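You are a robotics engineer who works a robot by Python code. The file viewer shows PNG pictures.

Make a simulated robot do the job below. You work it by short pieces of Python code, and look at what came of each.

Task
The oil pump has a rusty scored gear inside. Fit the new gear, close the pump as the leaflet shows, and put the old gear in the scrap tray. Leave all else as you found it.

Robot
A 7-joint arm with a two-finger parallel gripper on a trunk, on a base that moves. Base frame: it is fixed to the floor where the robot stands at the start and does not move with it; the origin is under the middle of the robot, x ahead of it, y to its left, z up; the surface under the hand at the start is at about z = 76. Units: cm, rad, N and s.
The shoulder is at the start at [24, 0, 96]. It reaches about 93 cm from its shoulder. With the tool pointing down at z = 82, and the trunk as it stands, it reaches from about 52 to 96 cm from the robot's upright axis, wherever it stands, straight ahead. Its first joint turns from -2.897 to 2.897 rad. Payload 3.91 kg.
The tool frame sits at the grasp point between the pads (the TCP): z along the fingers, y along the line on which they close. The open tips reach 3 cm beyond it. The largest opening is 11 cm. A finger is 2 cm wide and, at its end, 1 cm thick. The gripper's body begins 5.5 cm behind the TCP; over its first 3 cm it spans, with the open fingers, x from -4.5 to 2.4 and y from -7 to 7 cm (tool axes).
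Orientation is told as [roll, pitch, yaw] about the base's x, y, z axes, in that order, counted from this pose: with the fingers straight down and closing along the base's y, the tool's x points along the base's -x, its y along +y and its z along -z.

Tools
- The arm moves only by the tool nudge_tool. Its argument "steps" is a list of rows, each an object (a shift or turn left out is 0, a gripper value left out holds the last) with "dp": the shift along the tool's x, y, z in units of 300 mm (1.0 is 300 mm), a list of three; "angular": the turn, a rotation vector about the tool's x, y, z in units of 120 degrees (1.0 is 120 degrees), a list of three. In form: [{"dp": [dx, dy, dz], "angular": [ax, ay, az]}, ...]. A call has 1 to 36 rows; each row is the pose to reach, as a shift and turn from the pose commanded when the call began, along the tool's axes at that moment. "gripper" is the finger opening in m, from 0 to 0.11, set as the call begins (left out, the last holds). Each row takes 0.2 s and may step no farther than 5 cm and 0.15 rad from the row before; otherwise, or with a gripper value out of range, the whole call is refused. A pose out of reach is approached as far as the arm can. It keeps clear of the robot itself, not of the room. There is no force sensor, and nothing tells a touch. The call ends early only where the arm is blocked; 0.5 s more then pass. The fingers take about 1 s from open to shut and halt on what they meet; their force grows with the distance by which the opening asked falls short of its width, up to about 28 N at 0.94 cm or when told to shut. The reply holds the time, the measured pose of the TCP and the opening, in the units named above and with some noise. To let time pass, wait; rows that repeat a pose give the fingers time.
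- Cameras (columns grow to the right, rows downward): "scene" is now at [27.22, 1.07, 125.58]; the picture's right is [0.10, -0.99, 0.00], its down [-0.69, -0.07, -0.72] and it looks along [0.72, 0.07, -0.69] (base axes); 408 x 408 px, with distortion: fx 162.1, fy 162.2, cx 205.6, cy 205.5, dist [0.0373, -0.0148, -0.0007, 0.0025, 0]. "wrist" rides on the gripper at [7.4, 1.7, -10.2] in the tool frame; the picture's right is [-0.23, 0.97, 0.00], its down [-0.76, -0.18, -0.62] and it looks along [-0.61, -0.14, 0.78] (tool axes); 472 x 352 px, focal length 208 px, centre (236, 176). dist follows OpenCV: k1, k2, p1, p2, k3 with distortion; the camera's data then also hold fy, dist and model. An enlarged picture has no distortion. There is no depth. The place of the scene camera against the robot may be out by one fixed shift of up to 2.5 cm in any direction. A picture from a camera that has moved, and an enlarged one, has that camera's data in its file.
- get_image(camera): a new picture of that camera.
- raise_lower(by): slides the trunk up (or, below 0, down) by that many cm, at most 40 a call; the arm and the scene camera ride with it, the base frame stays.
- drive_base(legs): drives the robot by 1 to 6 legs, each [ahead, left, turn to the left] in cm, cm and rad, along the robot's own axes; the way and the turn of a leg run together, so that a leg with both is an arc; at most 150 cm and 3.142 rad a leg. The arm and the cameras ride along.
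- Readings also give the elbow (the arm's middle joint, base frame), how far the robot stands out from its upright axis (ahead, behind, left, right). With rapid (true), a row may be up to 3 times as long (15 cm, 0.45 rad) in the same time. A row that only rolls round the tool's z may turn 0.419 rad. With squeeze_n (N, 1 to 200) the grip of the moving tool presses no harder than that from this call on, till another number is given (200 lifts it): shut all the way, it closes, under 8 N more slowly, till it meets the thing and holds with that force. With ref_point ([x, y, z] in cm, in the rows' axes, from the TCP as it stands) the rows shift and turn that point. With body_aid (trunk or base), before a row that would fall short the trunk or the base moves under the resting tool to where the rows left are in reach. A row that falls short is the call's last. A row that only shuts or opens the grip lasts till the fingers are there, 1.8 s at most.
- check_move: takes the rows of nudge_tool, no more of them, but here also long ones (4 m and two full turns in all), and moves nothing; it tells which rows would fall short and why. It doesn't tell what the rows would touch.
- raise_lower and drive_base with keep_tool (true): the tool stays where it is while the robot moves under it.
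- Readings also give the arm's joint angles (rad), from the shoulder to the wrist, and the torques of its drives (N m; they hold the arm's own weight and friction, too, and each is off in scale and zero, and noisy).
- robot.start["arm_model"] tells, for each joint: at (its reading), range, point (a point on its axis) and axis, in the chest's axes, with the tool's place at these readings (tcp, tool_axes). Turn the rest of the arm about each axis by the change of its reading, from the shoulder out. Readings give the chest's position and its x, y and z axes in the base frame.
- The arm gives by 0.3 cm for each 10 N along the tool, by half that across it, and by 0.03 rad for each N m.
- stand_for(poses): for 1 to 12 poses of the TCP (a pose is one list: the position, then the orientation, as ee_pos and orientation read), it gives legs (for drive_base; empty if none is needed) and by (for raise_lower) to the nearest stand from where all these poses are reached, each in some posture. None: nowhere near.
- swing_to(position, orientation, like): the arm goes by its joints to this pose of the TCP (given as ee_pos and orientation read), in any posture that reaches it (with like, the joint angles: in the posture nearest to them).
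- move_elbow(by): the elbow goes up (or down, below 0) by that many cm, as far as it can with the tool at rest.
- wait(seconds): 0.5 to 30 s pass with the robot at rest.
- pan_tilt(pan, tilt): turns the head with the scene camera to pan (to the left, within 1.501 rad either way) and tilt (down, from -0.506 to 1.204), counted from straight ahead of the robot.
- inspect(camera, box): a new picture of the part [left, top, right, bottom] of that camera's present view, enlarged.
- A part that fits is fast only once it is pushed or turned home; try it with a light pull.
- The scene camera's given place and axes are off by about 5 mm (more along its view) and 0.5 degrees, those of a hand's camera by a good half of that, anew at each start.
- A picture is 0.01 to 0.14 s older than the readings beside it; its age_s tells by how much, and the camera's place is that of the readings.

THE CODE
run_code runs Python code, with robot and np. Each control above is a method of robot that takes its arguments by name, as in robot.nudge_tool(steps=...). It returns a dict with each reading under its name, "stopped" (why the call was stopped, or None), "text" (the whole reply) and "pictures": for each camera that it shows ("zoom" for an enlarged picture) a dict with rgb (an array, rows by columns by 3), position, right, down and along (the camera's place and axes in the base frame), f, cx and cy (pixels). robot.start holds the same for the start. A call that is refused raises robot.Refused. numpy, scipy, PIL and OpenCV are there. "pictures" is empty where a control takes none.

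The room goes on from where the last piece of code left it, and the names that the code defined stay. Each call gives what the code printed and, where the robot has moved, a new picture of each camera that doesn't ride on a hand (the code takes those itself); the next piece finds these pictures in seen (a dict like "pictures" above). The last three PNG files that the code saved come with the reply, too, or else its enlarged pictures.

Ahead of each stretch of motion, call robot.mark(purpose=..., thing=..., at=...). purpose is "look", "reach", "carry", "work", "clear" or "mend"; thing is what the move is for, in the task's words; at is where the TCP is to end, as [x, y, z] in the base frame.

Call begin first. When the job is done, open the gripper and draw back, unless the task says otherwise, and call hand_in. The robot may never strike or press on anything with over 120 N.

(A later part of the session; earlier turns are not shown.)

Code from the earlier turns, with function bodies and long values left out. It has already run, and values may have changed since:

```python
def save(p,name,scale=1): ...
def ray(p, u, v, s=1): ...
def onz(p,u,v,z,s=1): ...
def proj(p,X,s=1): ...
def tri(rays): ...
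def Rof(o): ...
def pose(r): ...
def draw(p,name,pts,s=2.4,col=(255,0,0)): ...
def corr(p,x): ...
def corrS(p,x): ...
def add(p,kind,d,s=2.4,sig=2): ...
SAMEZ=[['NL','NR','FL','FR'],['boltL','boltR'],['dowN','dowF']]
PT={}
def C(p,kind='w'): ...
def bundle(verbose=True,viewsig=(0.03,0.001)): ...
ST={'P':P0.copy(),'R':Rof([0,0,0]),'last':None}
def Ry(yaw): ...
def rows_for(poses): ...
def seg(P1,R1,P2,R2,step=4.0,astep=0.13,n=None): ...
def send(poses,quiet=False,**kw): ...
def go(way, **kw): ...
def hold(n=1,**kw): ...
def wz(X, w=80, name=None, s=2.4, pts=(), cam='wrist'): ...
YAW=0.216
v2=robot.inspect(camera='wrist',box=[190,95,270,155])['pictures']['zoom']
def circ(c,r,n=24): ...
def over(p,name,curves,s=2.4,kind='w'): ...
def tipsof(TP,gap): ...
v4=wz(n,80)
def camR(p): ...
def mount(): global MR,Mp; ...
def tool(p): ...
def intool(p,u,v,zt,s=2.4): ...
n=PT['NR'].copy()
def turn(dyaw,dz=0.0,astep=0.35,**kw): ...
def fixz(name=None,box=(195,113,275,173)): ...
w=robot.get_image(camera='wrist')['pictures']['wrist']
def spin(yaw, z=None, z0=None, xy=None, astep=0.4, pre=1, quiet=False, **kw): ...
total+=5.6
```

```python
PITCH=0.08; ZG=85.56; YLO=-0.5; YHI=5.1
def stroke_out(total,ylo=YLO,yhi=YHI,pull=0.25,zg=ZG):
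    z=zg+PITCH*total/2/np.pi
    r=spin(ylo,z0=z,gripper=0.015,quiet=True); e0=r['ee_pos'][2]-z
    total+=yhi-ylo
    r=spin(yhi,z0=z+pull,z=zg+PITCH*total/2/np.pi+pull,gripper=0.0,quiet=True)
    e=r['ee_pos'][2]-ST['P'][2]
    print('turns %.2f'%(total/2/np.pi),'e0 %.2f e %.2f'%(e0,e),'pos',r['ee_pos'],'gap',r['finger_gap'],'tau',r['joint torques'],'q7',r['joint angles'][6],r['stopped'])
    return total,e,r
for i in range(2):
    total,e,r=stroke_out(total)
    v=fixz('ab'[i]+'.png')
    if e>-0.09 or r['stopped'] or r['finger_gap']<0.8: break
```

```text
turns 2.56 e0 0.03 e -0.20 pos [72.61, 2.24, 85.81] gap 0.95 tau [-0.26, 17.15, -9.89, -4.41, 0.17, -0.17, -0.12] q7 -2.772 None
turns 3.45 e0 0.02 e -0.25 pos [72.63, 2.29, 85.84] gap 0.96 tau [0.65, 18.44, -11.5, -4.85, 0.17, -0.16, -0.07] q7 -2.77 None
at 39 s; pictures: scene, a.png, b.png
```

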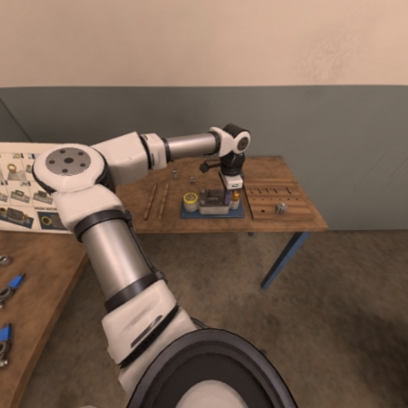

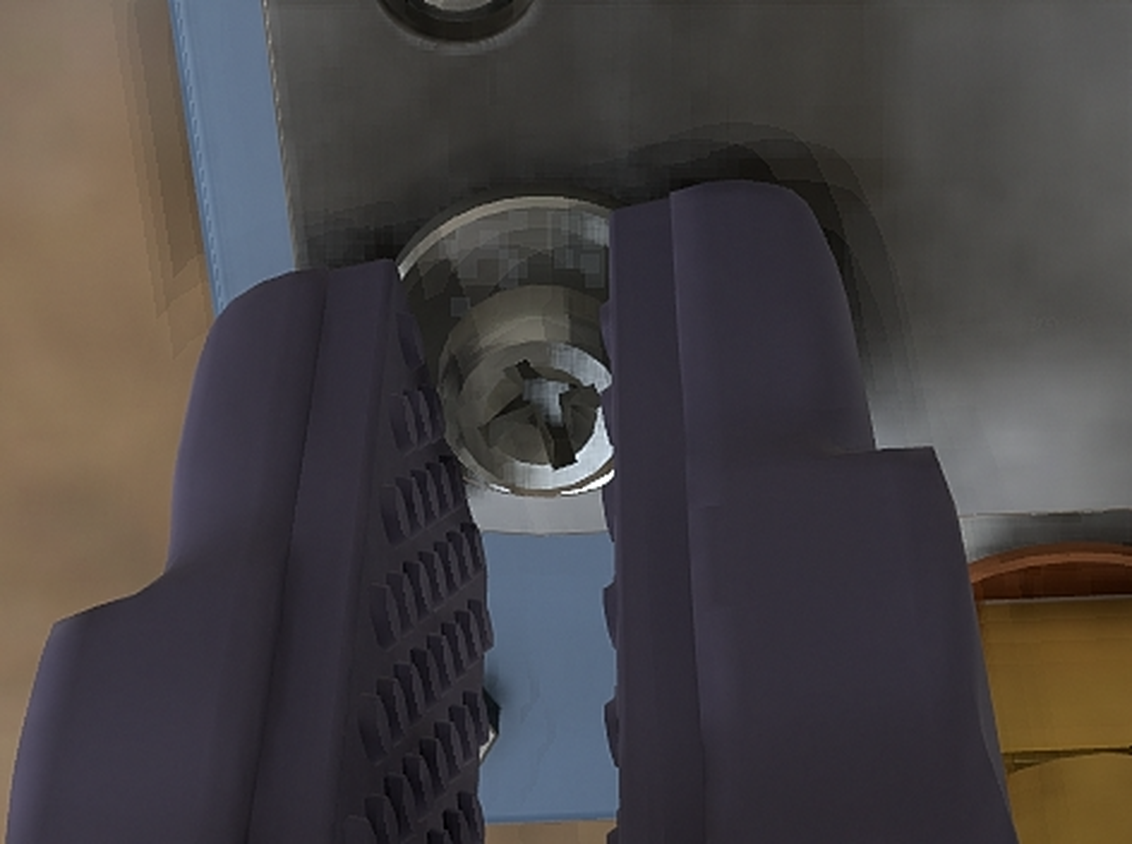

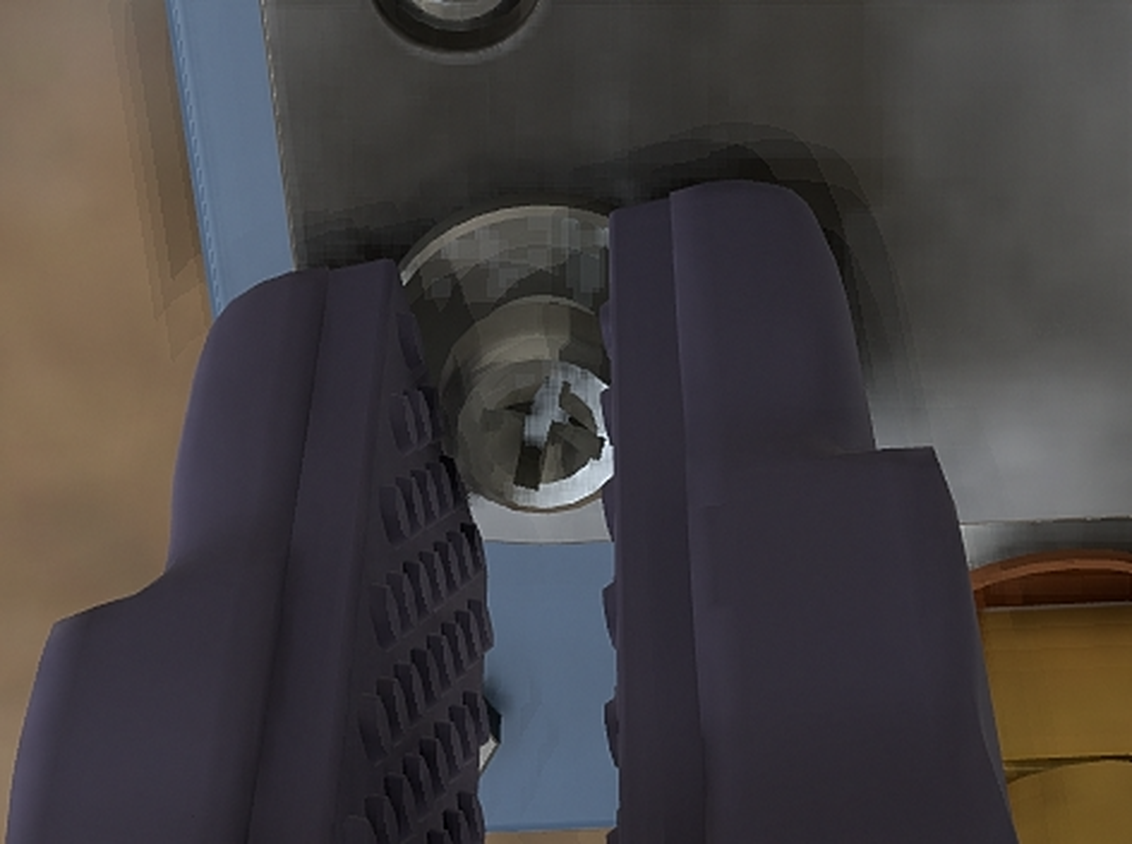

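```python
for i in range(3):
    total,e,r=stroke_out(total,zg=85.52)
    v=fixz('abc'[i]+'.png')
    if e>-0.09 or r['stopped'] or r['finger_gap']<0.8: break
```

```text
turns 4.34 e0 0.05 e -0.23 pos [72.55, 2.18, 85.89] gap 0.95 tau [-0.2, 17.31, -10.8, -4.53, 0.1, -0.12, -0.17] q7 -2.768 None
turns 5.23 e0 -0.01 e -0.10 pos [72.53, 2.14, 86.09] gap 0.95 tau [0.05, 15.28, -8.41, -3.63, 0.16, -0.13, -0.13] q7 -2.768 None
turns 6.12 e0 -0.15 e 0.05 pos [72.6, 2.11, 86.31] gap 0.96 tau [-0.02, 15.36, -8.64, -3.52, 0.04, -0.12, -0.08] q7 -2.779 None
at 63 s; pictures: scene, a.png, b.png, c.png
```

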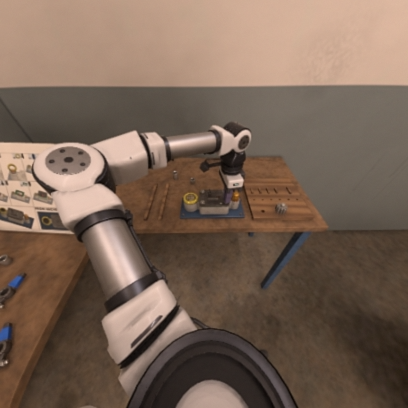

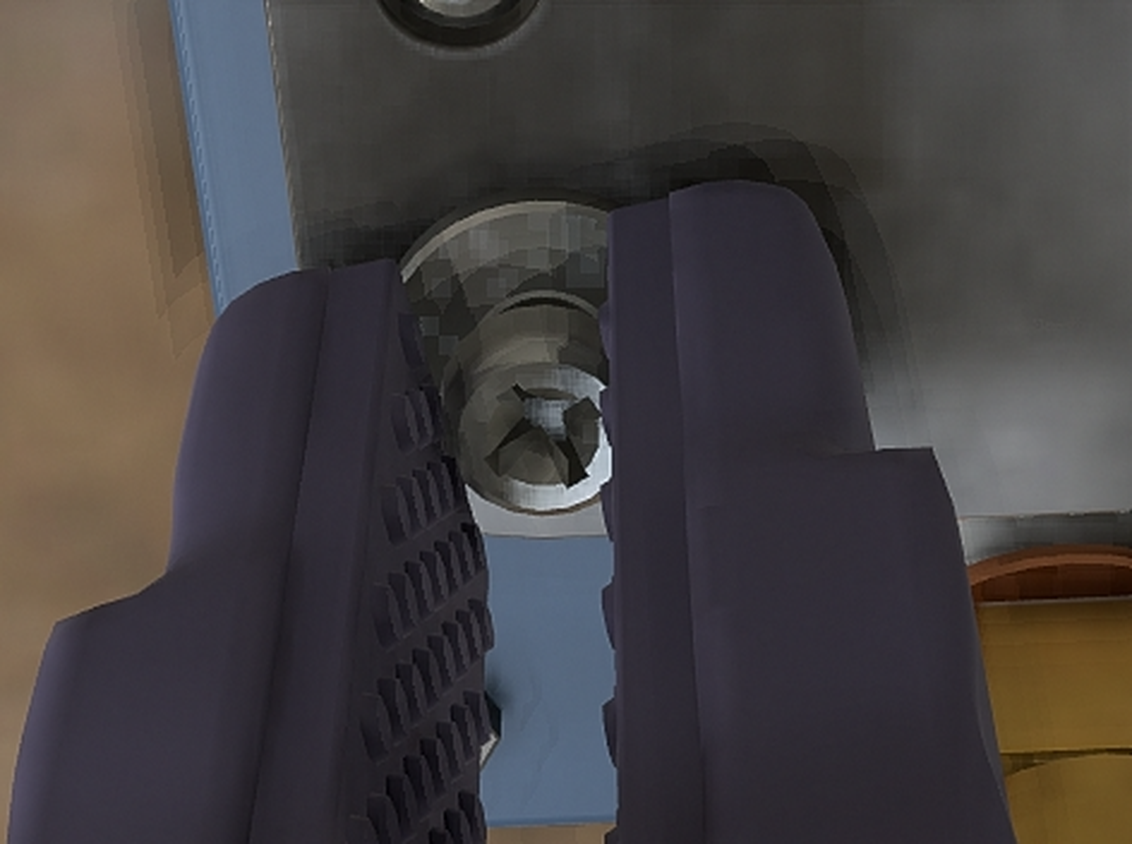

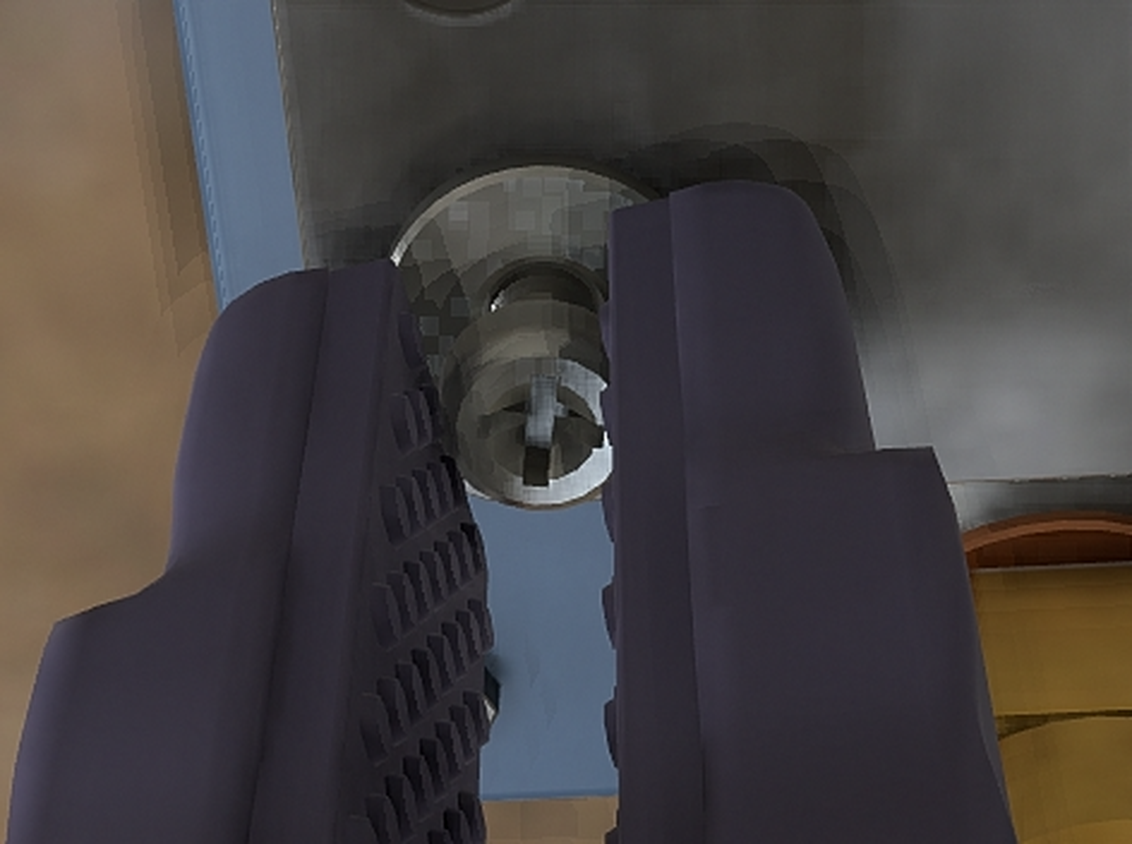

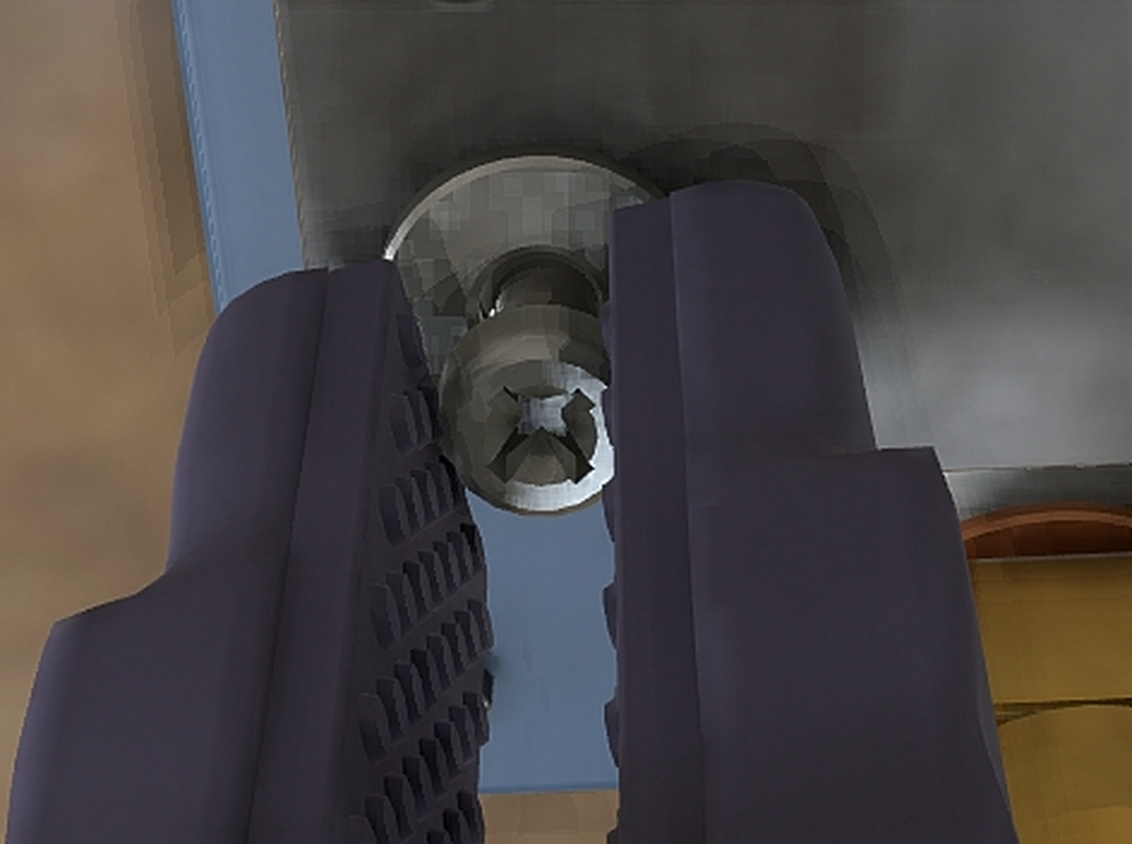

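```python
h=PT['h1']
robot.mark(purpose='carry',thing='near right cover screw',at=[h[0],h[1],82.0])
P=ST['P'].copy()
r=go([(P+[0,0,0.8],None,0.4),(P+[0,0,2.6],None,0.9)])
v13=fixz('a.png',box=(190,95,290,170)); s5=wz(n+[0,0,1],40,'c.png',cam='scene')
v14=robot.inspect(camera='wrist',box=[190,0,400,157])['pictures']['zoom']; draw(C(v14),'b.png',[PT[k] for k in PT])
```

```text
t 64.6 pos [72.57  2.16 88.98] err [-0.034 -0.103  0.12 ] ori [0.004, -0.001, -1.179] aerr [ 0.001 -0.004  0.004] gap 0.96 stop None
   q [-0.99, 1.977, 1.541, 1.794, 1.171, 1.508, -2.761] tau [0.52, 15.57, -8.27, -3.8, 0.02, 0.08, -0.1] chest [13.93, 0.03, 95.98]
at 65 s; pictures: scene, a.png, c.png, b.png
```

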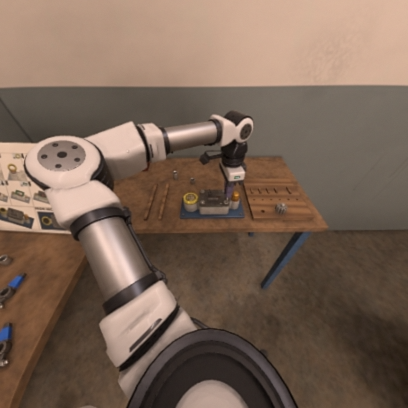

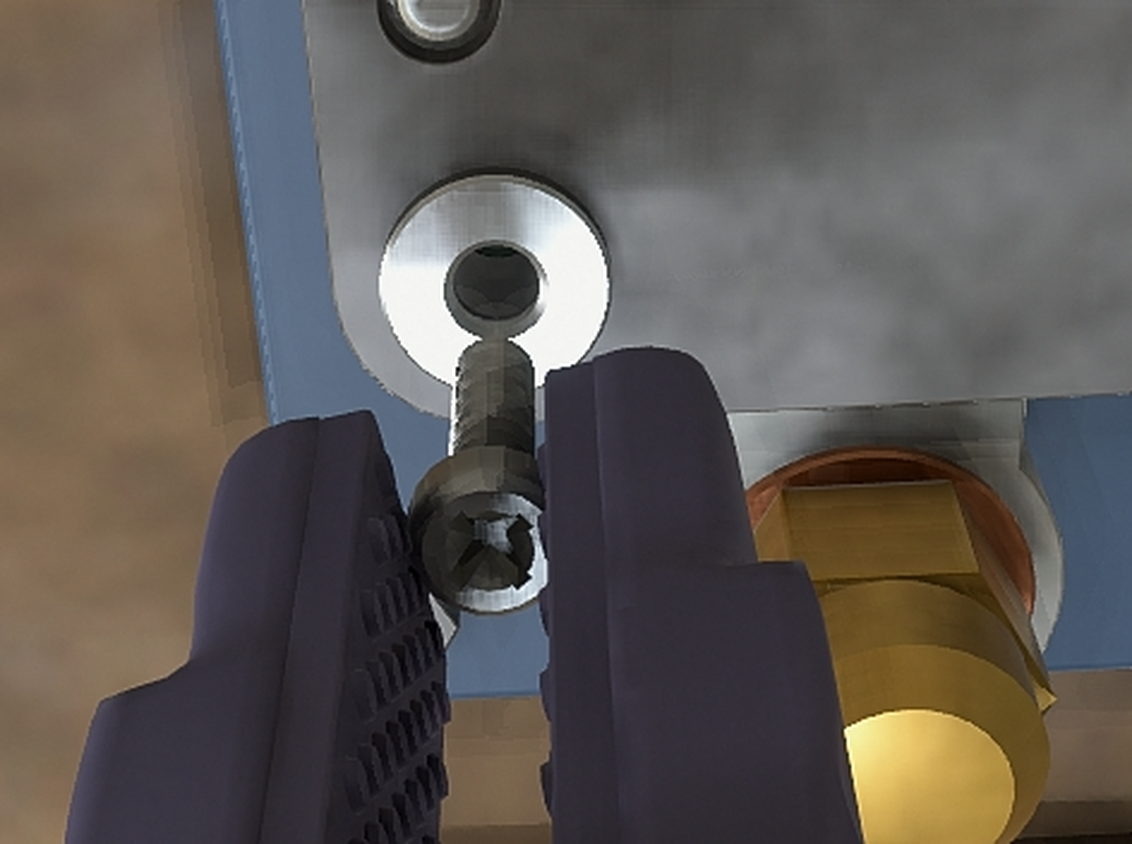

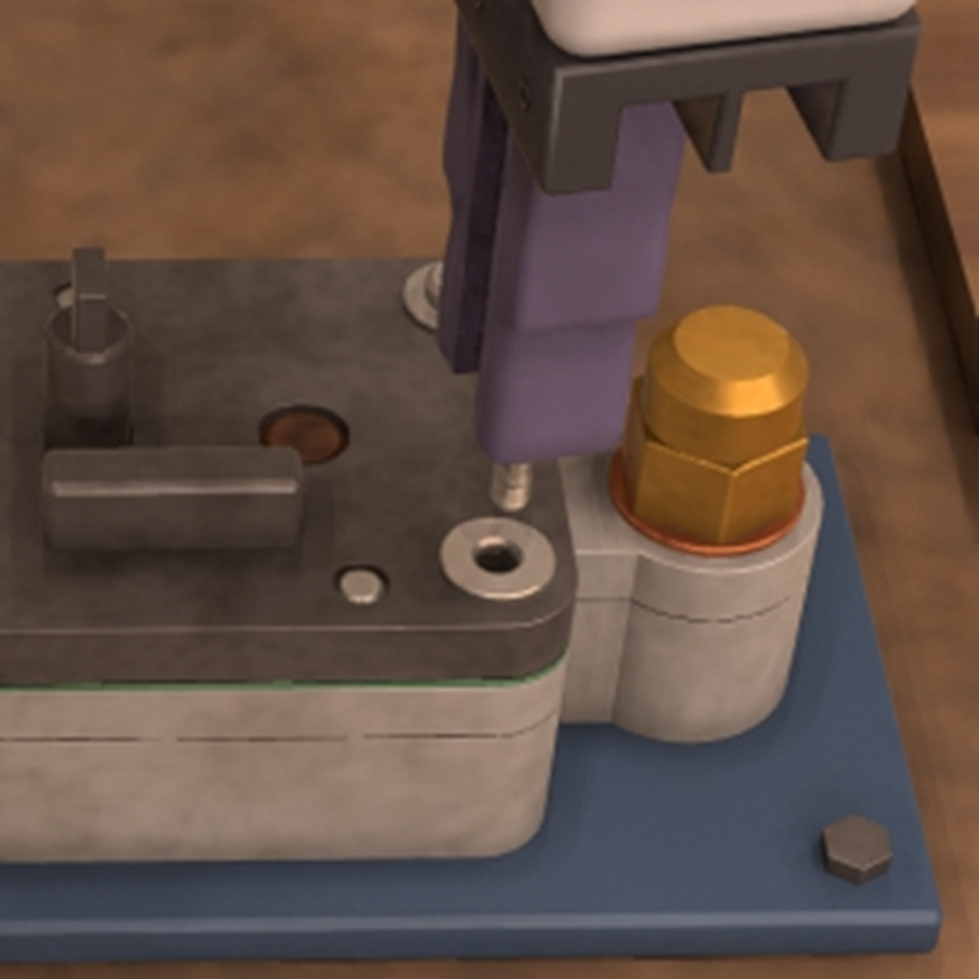

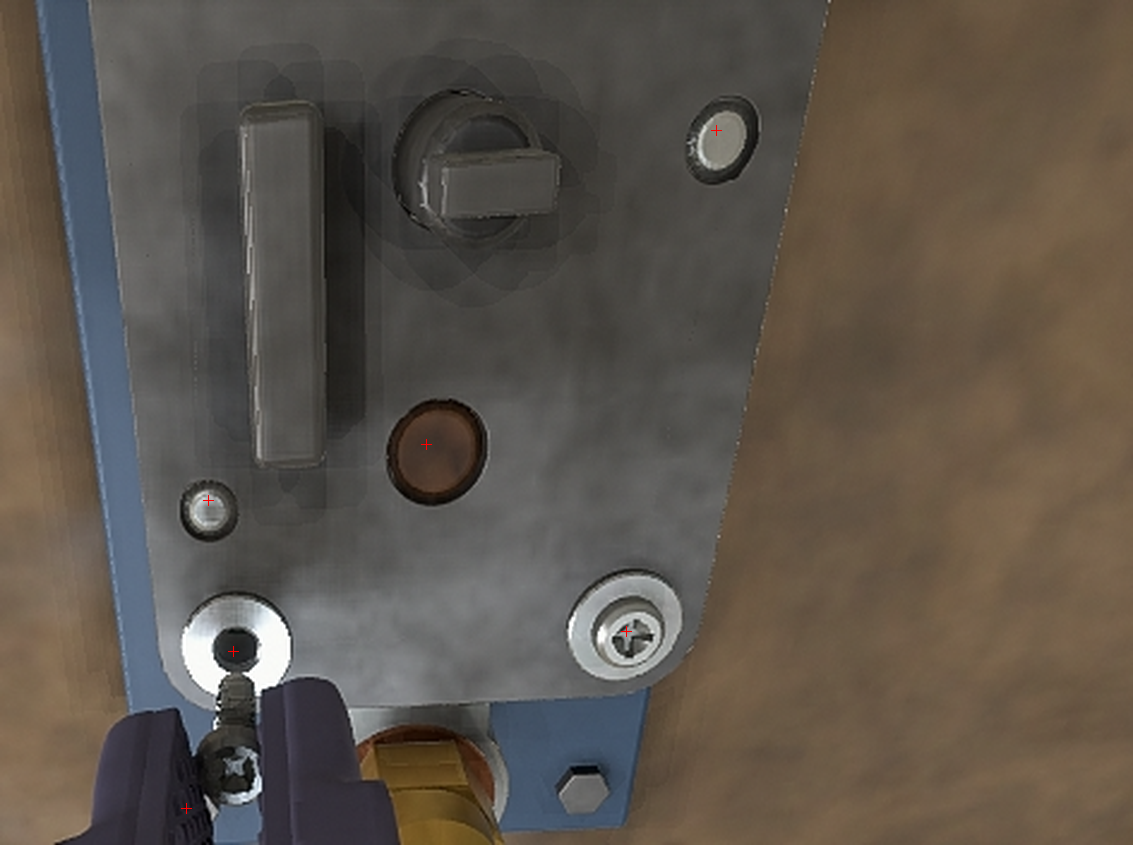

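```python
add(v14,'w',{'dowF':(723,139),'dowN':(208,511),'idler':(438,452),'FR':(633,637),'boltFR':(582,792)})
SAMEZ[1].append('boltFR')
add(v13,'w',{'wNR':(494,283)})
add(v4,'w',{'wNR':(554,357)},sig=4); add(v2,'w',{'wNR':(630,301)},sig=3)
bundle()
def tcurves(p,curves):
    P,R=tool(p); return [[P+R@np.array(X) for X in c] for c in curves]
hd=intool(v13,488,552,2.58); print(hd)
over(v13,'a.png',tcurves(v13,[circ(hd,0.43),circ(hd+[0,0,0.4],0.52),circ(hd+[0,0,2.3],0.26),circ(hd+[0,0,2.4],0.19)]))
```

```text
big w idler [-3.11  4.27]
  big w dowN [-1.593 -3.805]
  big w dowN [-1.285  4.082]
  tool w (1, np.float64(-5.56), 3) [1.597 0.248]
  tool w (-1, np.float64(-5.56), 3) [3.927 4.305]
  tool w (1, np.float64(5.56), 3) [ 2.789 -1.042]
  tool w (-1, np.float64(5.56), 3) [1.705 0.699]
  tool s (1, np.float64(5.56), 3) [-0.041  0.515]
  tool s (-1, np.float64(5.56), 3) [-0.819  0.04 ]
  tool s (1, np.float64(-5.56), 3) [-0.253  0.511]
  tool w (1, 1.1600000000000001, 3) [0.174 0.577]
  tool w (1, -1.1600000000000001, 3) [-0.054 -1.922]
  tool w (1, 0.8600000000000001, 3) [0.101 0.889]
  tool w (1, -0.8600000000000001, 3) [-0.705 -1.313]
cost 39.841832095252734 w [ 0.302  0.216 -0.361 -0.002  0.001 -0.003] [0.035 0.036 0.034 0.002 0.002 0.002] 
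s [ 1.085 -0.504  0.28  -0.     0.005 -0.005]
views [[-0.006  0.015 -0.016 -0.    -0.001  0.001]
 [-0.051 -0.049  0.023  0.001 -0.    -0.001]
 [ 0.026  0.073 -0.006 -0.001  0.001  0.   ]
 [-0.027 -0.048 -0.003  0.001 -0.001 -0.   ]]
FL [76.705 12.345 82.956] [0.054 0.04  0.067]
FR [78.649  3.577 82.956] [0.049 0.033 0.066]
NL [70.676 11.016 82.955] [0.037 0.035 0.066]
NR [72.61   2.258 82.957] [0.034 0.023 0.067]
boltFR [81.228 -2.122 77.464] [0.096 0.101 0.151]
boltL [67.567 18.135 77.464] [0.075 0.075 0.151]
boltR [72.483 -4.107 77.464] [0.096 0.063 0.151]
cap [76.329 -0.832 84.322] [0.092 0.044 0.12 ]
dowF [77.59   9.782 82.269] [0.049 0.035 0.07 ]
dowN [71.868  4.232 82.271] [0.032 0.023 0.069]
gear [ 76.77  -18.934  81.701] [0.094 0.118 0.127]
h1 [81.346 -9.168 77.626] [0.106 0.075 0.14 ]
h2 [ 82.132 -12.682  77.626] [0.112 0.089 0.14 ]
h3 [ 82.879 -16.205  77.626] [0.127 0.111 0.14 ]
h4 [ 83.667 -19.743  77.626] [0.133 0.128 0.14 ]
h5 [ 84.435 -23.257  77.626] [0.139 0.145 0.14 ]
h6 [ 85.23  -26.802  77.626] [0.146 0.163 0.14 ]
hg [ 75.41  -12.509  77.626] [0.086 0.089 0.14 ]
idler [75.01   5.602 82.275] [0.046 0.028 0.083]
wNR [72.579  2.25  82.569] [0.033 0.026 0.07 ]
[ 0.052 -0.034  2.58 ]
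at 65 s; pictures: a.png
```

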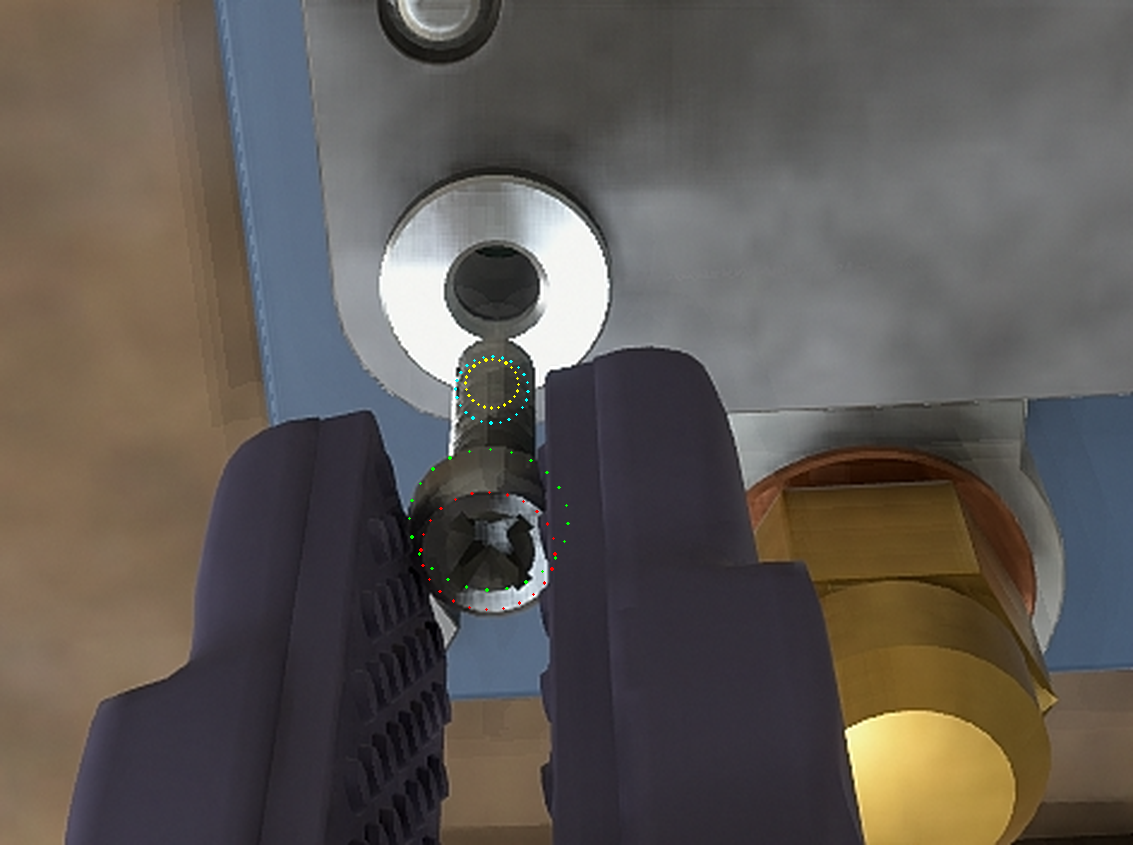

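```python
from scipy.interpolate import PchipInterpolator
def fly(way,yaw=None,step=3.0,astep=0.36,pre=0,ya=(0.0,1.0),nmin=0,quiet=False,**kw):
    # smooth path through the way points, tool upright, rolling to the unwrapped yaw
    W=np.array([ST['P']]+[np.array(w,float) for w in way]); d=np.r_[0,np.cumsum(np.linalg.norm(np.diff(W,axis=0),axis=1)+1e-6)]
    f=PchipInterpolator(d,W); y0=ST['yaw']; yaw=y0 if yaw is None else yaw
    n=max(int(np.ceil(1.35*d[-1]/step)),int(np.ceil(abs(yaw-y0)/astep/(ya[1]-ya[0]))),nmin,1)
    poses=[(ST['P'].copy(),ST['R'])]*pre
    for i in range(1,n+1):
        t=i/n; s=0.35*t+0.65*(3*t*t-2*t**3); a=np.clip((t-ya[0])/(ya[1]-ya[0]),0,1)
        poses.append((f(s*d[-1]),Ry(y0+(yaw-y0)*a)))
    r=send(poses,quiet=quiet,**kw); ST['yaw']=yaw; return r
h=PT['h1'].copy(); P=ST['P'].copy()
way=[P+[0.4,-0.5,1.7],[77,-3.5,91.0],[h[0]-0.5,h[1]+0.7,88.5],[h[0],h[1],83.4]]
try: r=fly(way,YAW)
except robot.Refused as e: print('refused',e)
else:
    v15=fixz('a.png',box=(190,95,290,170)); s5=wz(h+[0,0,1],40,'c.png',cam='scene',pts=[h])
    v16=robot.inspect(camera='wrist',box=[30,20,310,229])['pictures']['zoom']; draw(C(v16),'b.png',[PT[k] for k in PT])
```

```text
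refused row 1 steps farther than a row can; nothing moved
at 65 s; pictures: scene
```

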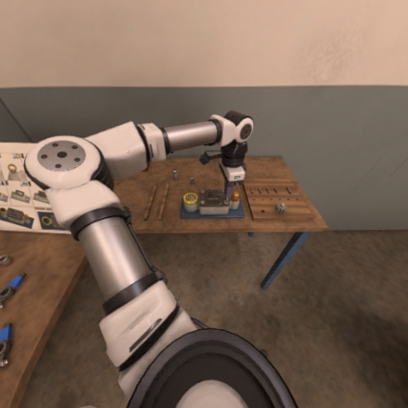

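```python
fly.__defaults__=(None,3.0,0.145,0,(0.0,1.0),0,False)
YB=YAW+np.pi
r=fly(way,YB)
v15=fixz('a.png',box=(190,95,290,170)); s5=wz(h+[0,0,1],40,'c.png',cam='scene',pts=[h])
v16=robot.inspect(camera='wrist',box=[160,20,470,251])['pictures']['zoom']; draw(C(v16),'b.png',[PT[k] for k in PT])
```

```text
t 67.7 pos [81.59 -9.31 83.4 ] err [ 0.244 -0.142 -0.   ] ori [-0.002, 0.0, -2.924] aerr [0.002 0.    0.002] gap 0.96 stop None
   q [-0.569, 1.744, 1.564, 1.442, 1.4, 1.602, -1.094] tau [-0.21, 18.58, -8.07, -1.81, 0.17, -0.22, -0.05] chest [13.93, 0.03, 96.0]
at 68 s; pictures: scene, a.png, c.png, b.png
```

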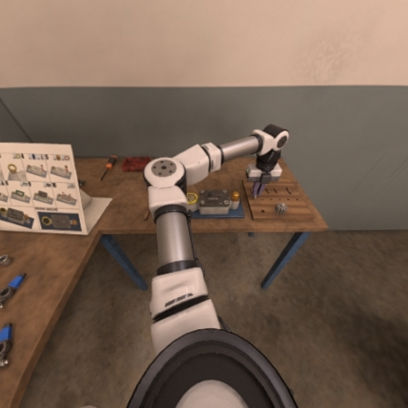

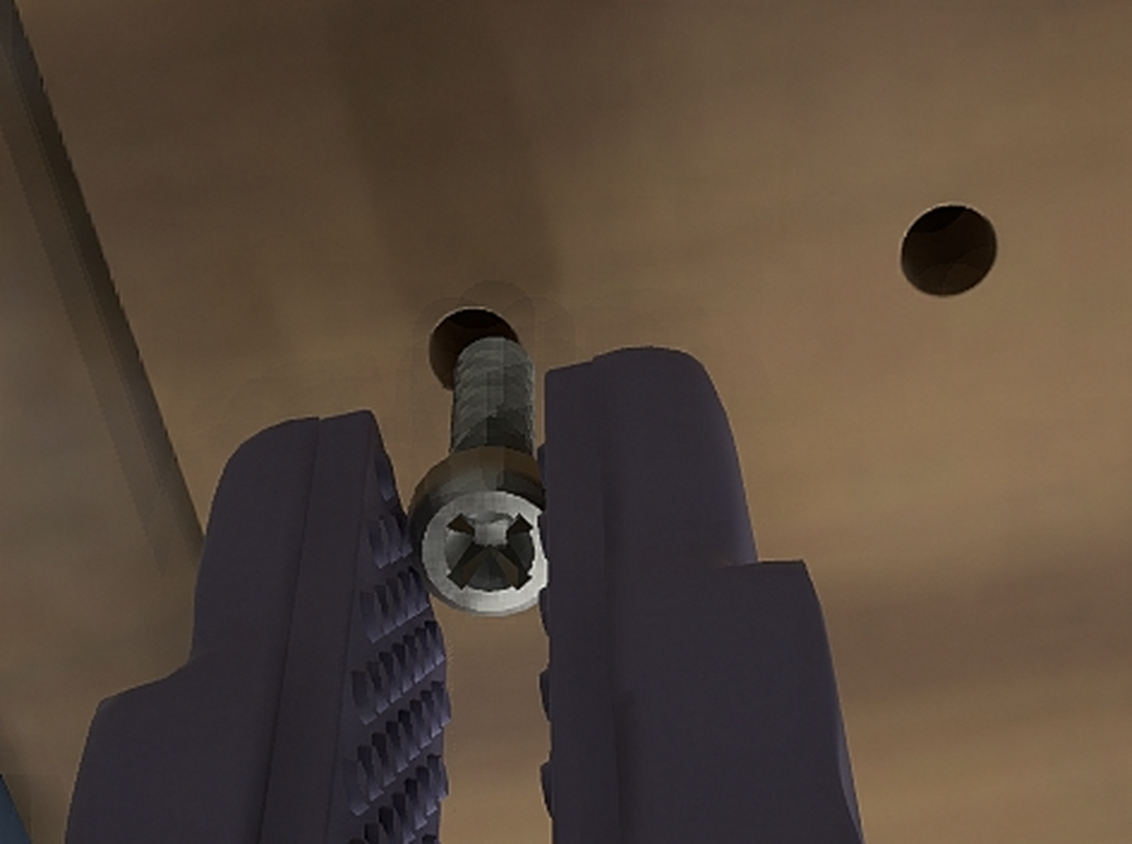

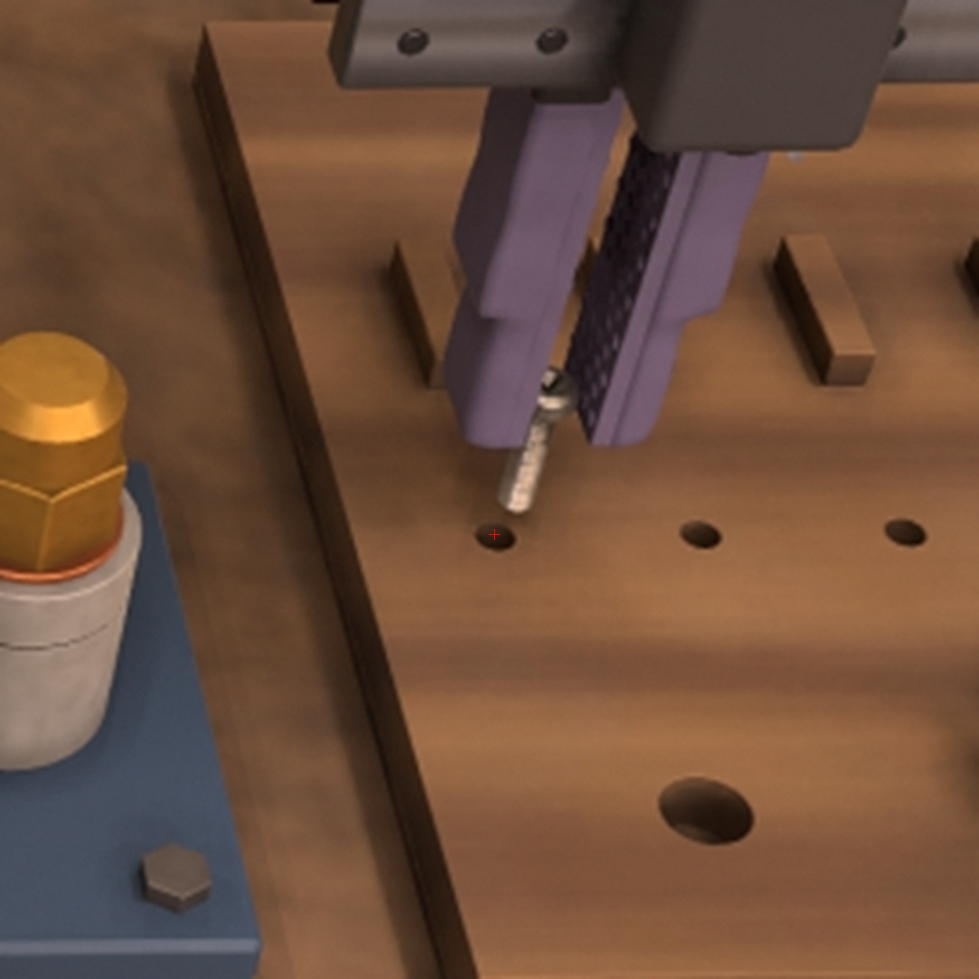

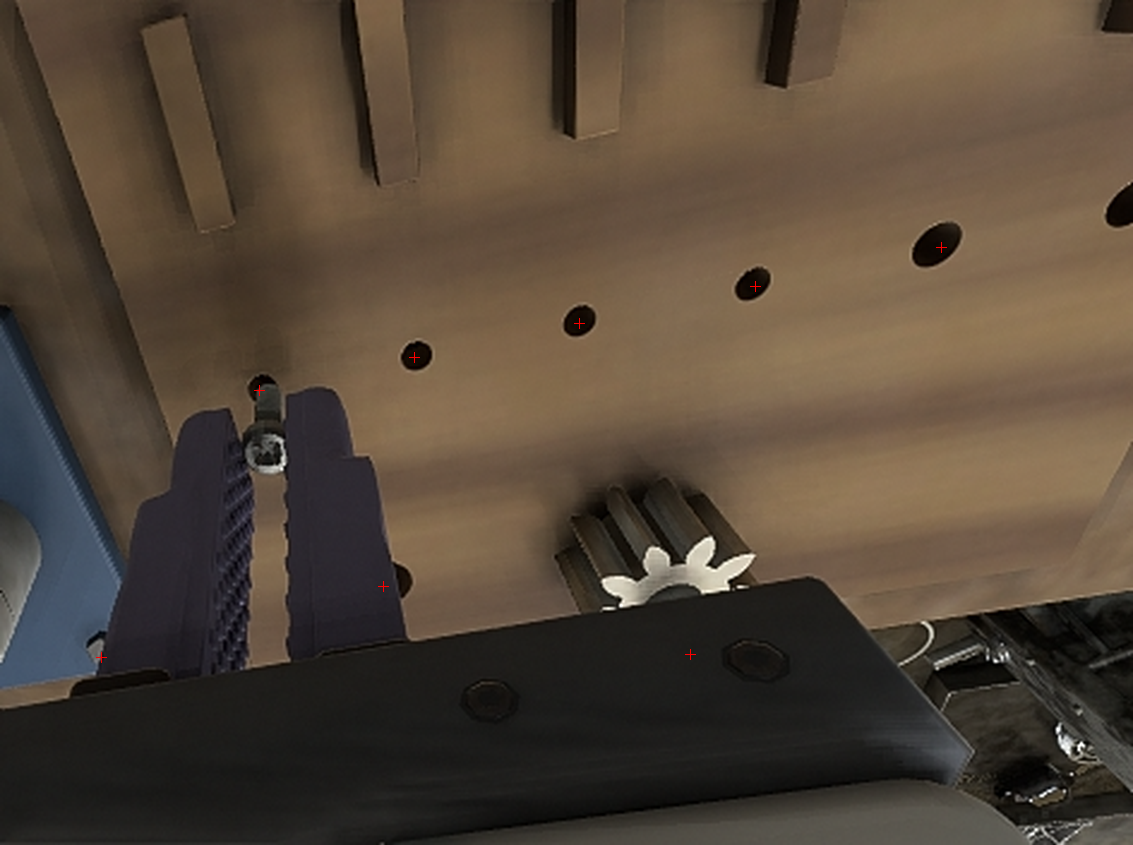

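```python
z=robot.inspect(camera='scene',box=[0,135,110,245])['pictures']['zoom']; save(z,'a.png',2.6)
z=robot.inspect(camera='scene',box=[35,165,90,220])['pictures']['zoom']; save(z,'b.png',2.4)
strayz=robot.inspect(camera='scene',box=[88,135,160,207])['pictures']['zoom']; save(strayz,'c.png',2.4)
```

```text
at 68 s; pictures: a.png, b.png, c.png
```

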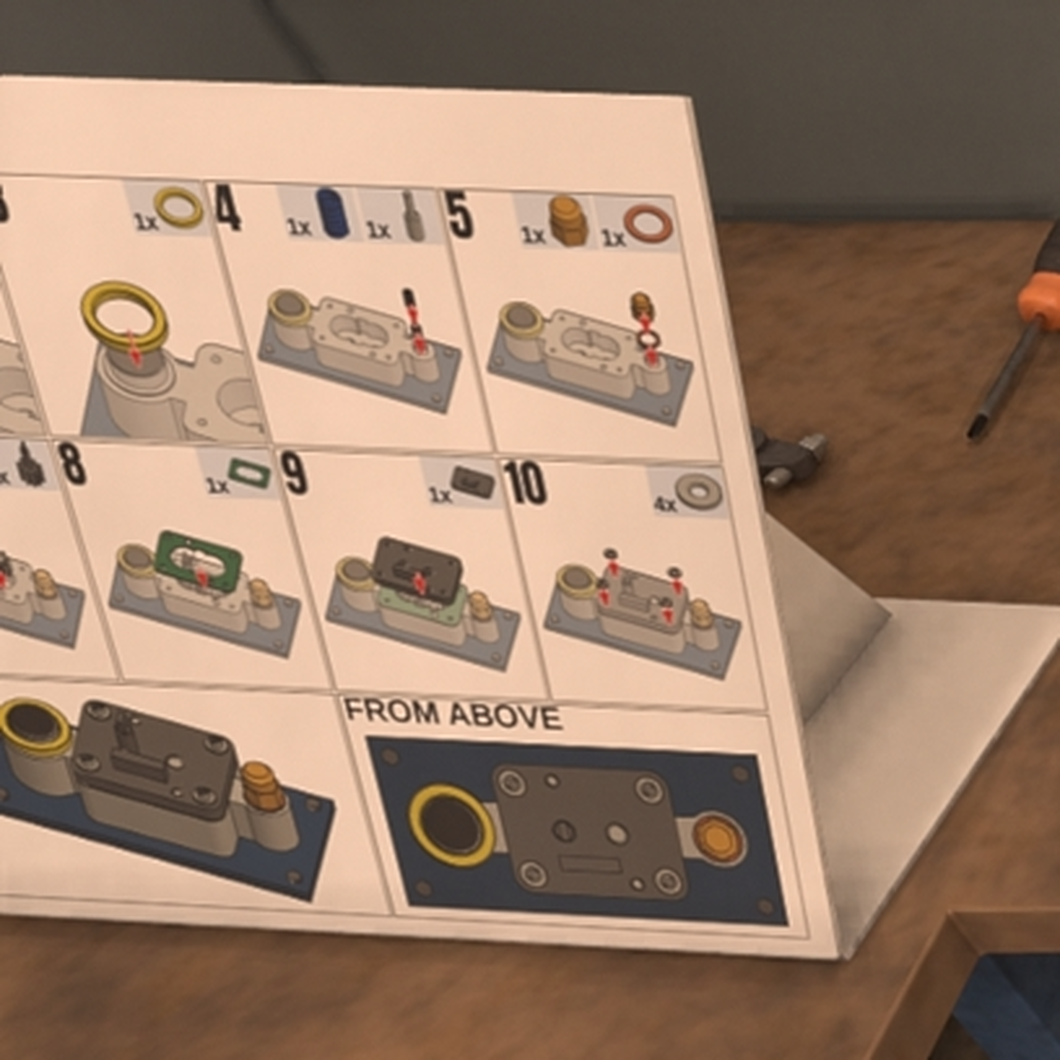

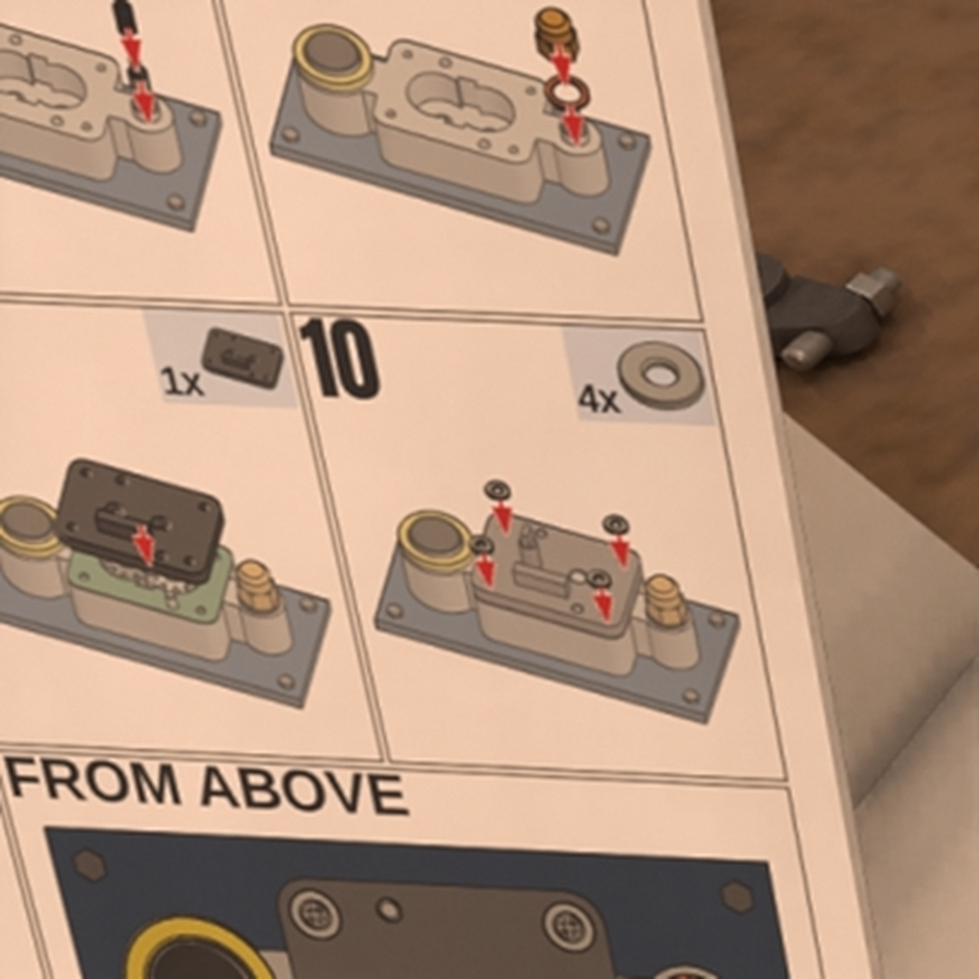

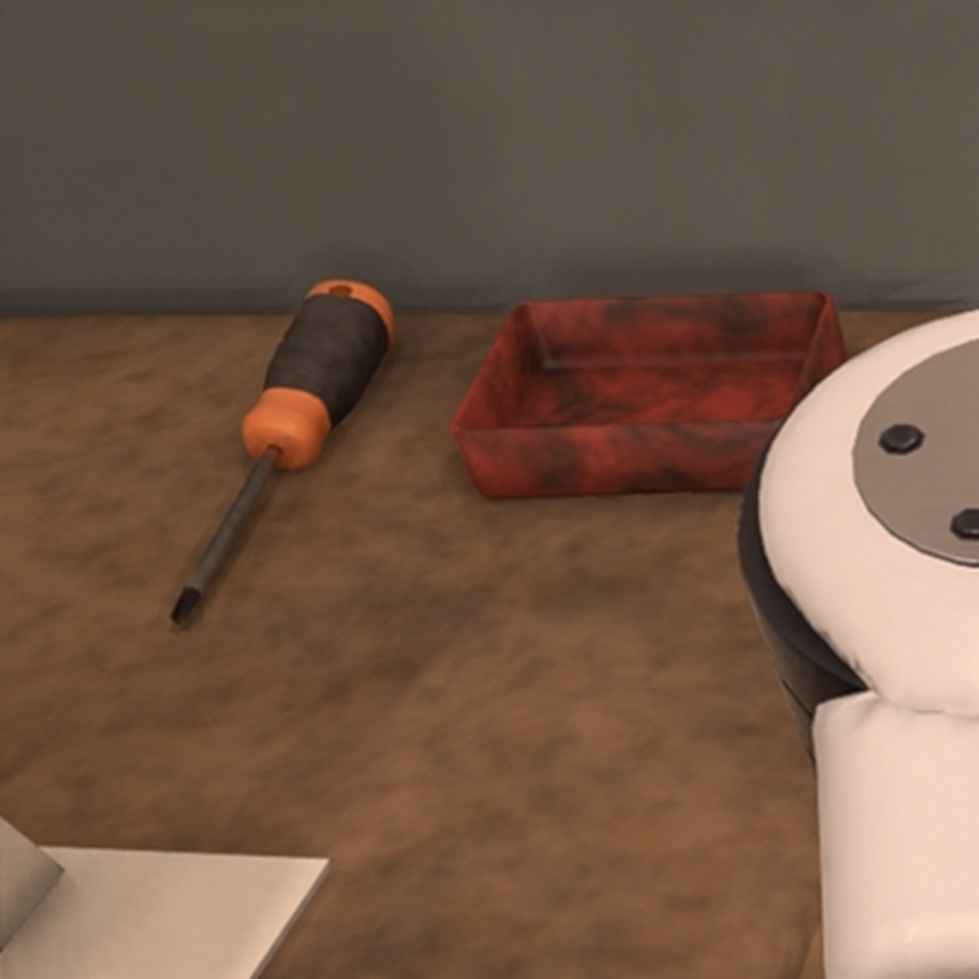

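```python
add(v15,'w',{'h2':(949,250),'h1':(475,351)})
add(v16,'w',{'h2':(416,355),'h3':(579,320),'h4':(753,283),'h5':(937,243)})
add(s5,'s',{'h1':(495,537),'h2':(700,534),'h3':(905,532),'hg':(706,811),'boltR':(176,873)},sig=3)
bundle()
P,R=tool(v15); print(P,ST['P'])
for zt in (5.6,5.7,5.8,5.9): a=intool(v15,475,351,zt); b=intool(v15,949,250,zt); print(zt,a,b,np.linalg.norm(a-b))
for L in (5.0,5.1,5.2): print(intool(v15,495,372,L))
over(v15,'a.png',tcurves(v15,[circ(hd,0.43),circ(hd+[0,0,2.5],0.29),circ(hd+[0,0,2.6],0.21)])+[circ(PT['h1'],0.36),circ(PT['h2'],0.36)])
over(s5,'b.png',tcurves(v15,[circ(hd,0.43),circ(hd+[0,0,2.5],0.29),circ(hd+[0,0,2.6],0.21)])+[circ(PT['h1'],0.36),tipsof((P,R),0.96)],kind='s')
```

```text
big w idler [-3.265  4.207]
  big w dowN [-1.617 -3.907]
  big w dowN [-1.27   3.964]
  tool w (1, np.float64(-5.56), 3) [3.012 2.116]
  tool w (-1, np.float64(-5.56), 3) [5.357 6.094]
  tool w (1, np.float64(5.56), 3) [ 2.073 -2.404]
  tool w (-1, np.float64(5.56), 3) [ 1.488 -0.853]
  tool s (1, np.float64(5.56), 3) [-0.039  0.92 ]
  tool s (-1, np.float64(5.56), 3) [-0.965  0.342]
  tool s (1, np.float64(-5.56), 3) [-0.391  0.124]
  tool w (1, 1.1600000000000001, 3) [0.824 0.477]
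  tool w (1, -1.1600000000000001, 3) [ 1.018 -1.346]
  tool w (1, 0.8600000000000001, 3) [0.816 0.875]
  tool w (1, -0.8600000000000001, 3) [ 0.323 -0.825]
cost 45.5489542402389 w [ 0.28   0.241 -0.368 -0.001  0.001 -0.001] [0.027 0.034 0.034 0.002 0.002 0.002] 
s [ 1.094 -0.468  0.336 -0.001  0.006 -0.003]
views [[-0.012  0.022 -0.019 -0.001 -0.002  0.001]
 [-0.059 -0.056  0.031  0.001  0.    -0.001]
 [ 0.027  0.061 -0.003 -0.001  0.001  0.   ]
 [-0.035 -0.05   0.001  0.001 -0.001 -0.   ]
 [-0.017  0.001 -0.02   0.    -0.     0.   ]]
FL [76.714 12.35  82.939] [0.051 0.035 0.063]
FR [78.644  3.57  82.938] [0.046 0.026 0.063]
NL [70.678 11.029 82.938] [0.036 0.032 0.063]
NR [72.601  2.254 82.939] [0.032 0.019 0.063]
boltFR [81.257 -2.157 77.387] [0.083 0.088 0.125]
boltL [67.591 18.189 77.387] [0.07  0.068 0.125]
boltR [72.464 -4.12  77.387] [0.088 0.044 0.125]
cap [76.318 -0.844 84.293] [0.084 0.036 0.111]
dowF [77.6    9.787 82.245] [0.048 0.03  0.068]
dowN [71.862  4.233 82.248] [0.03  0.019 0.067]
gear [ 76.746 -18.966  81.63 ] [0.068 0.087 0.095]
h1 [81.356 -9.223 77.515] [0.032 0.03  0.053]
h2 [ 82.131 -12.732  77.517] [0.034 0.034 0.053]
h3 [ 82.903 -16.245  77.515] [0.046 0.046 0.053]
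h4 [ 83.674 -19.774  77.515] [0.05  0.053 0.054]
h5 [ 84.444 -23.286  77.515] [0.053 0.06  0.054]
h6 [ 85.225 -26.854  77.516] [0.076 0.075 0.054]
hg [ 75.415 -12.548  77.516] [0.043 0.043 0.053]
idler [75.009  5.601 82.248] [0.045 0.024 0.08 ]
wNR [72.57   2.248 82.549] [0.031 0.022 0.068]
[81.471 -9.447 83.406] [81.346 -9.168 83.4  ]
5.6 [ 0.053 -0.172  5.6  ] [0.035 3.351 5.6  ] 3.52356569878284
5.7 [ 0.007 -0.185  5.7  ] [-0.01  3.36  5.7 ] 3.5452937418833166
5.8 [-0.038 -0.198  5.8  ] [-0.055  3.369  5.8  ] 3.5670217849837926
5.9 [-0.083 -0.21   5.9  ] [-0.101  3.378  5.9  ] 3.5887498280842696
[0.133 0.005 5.   ]
[ 0.087 -0.007  5.1  ]
[ 0.041 -0.019  5.2  ]
at 68 s; pictures: a.png, b.png
```

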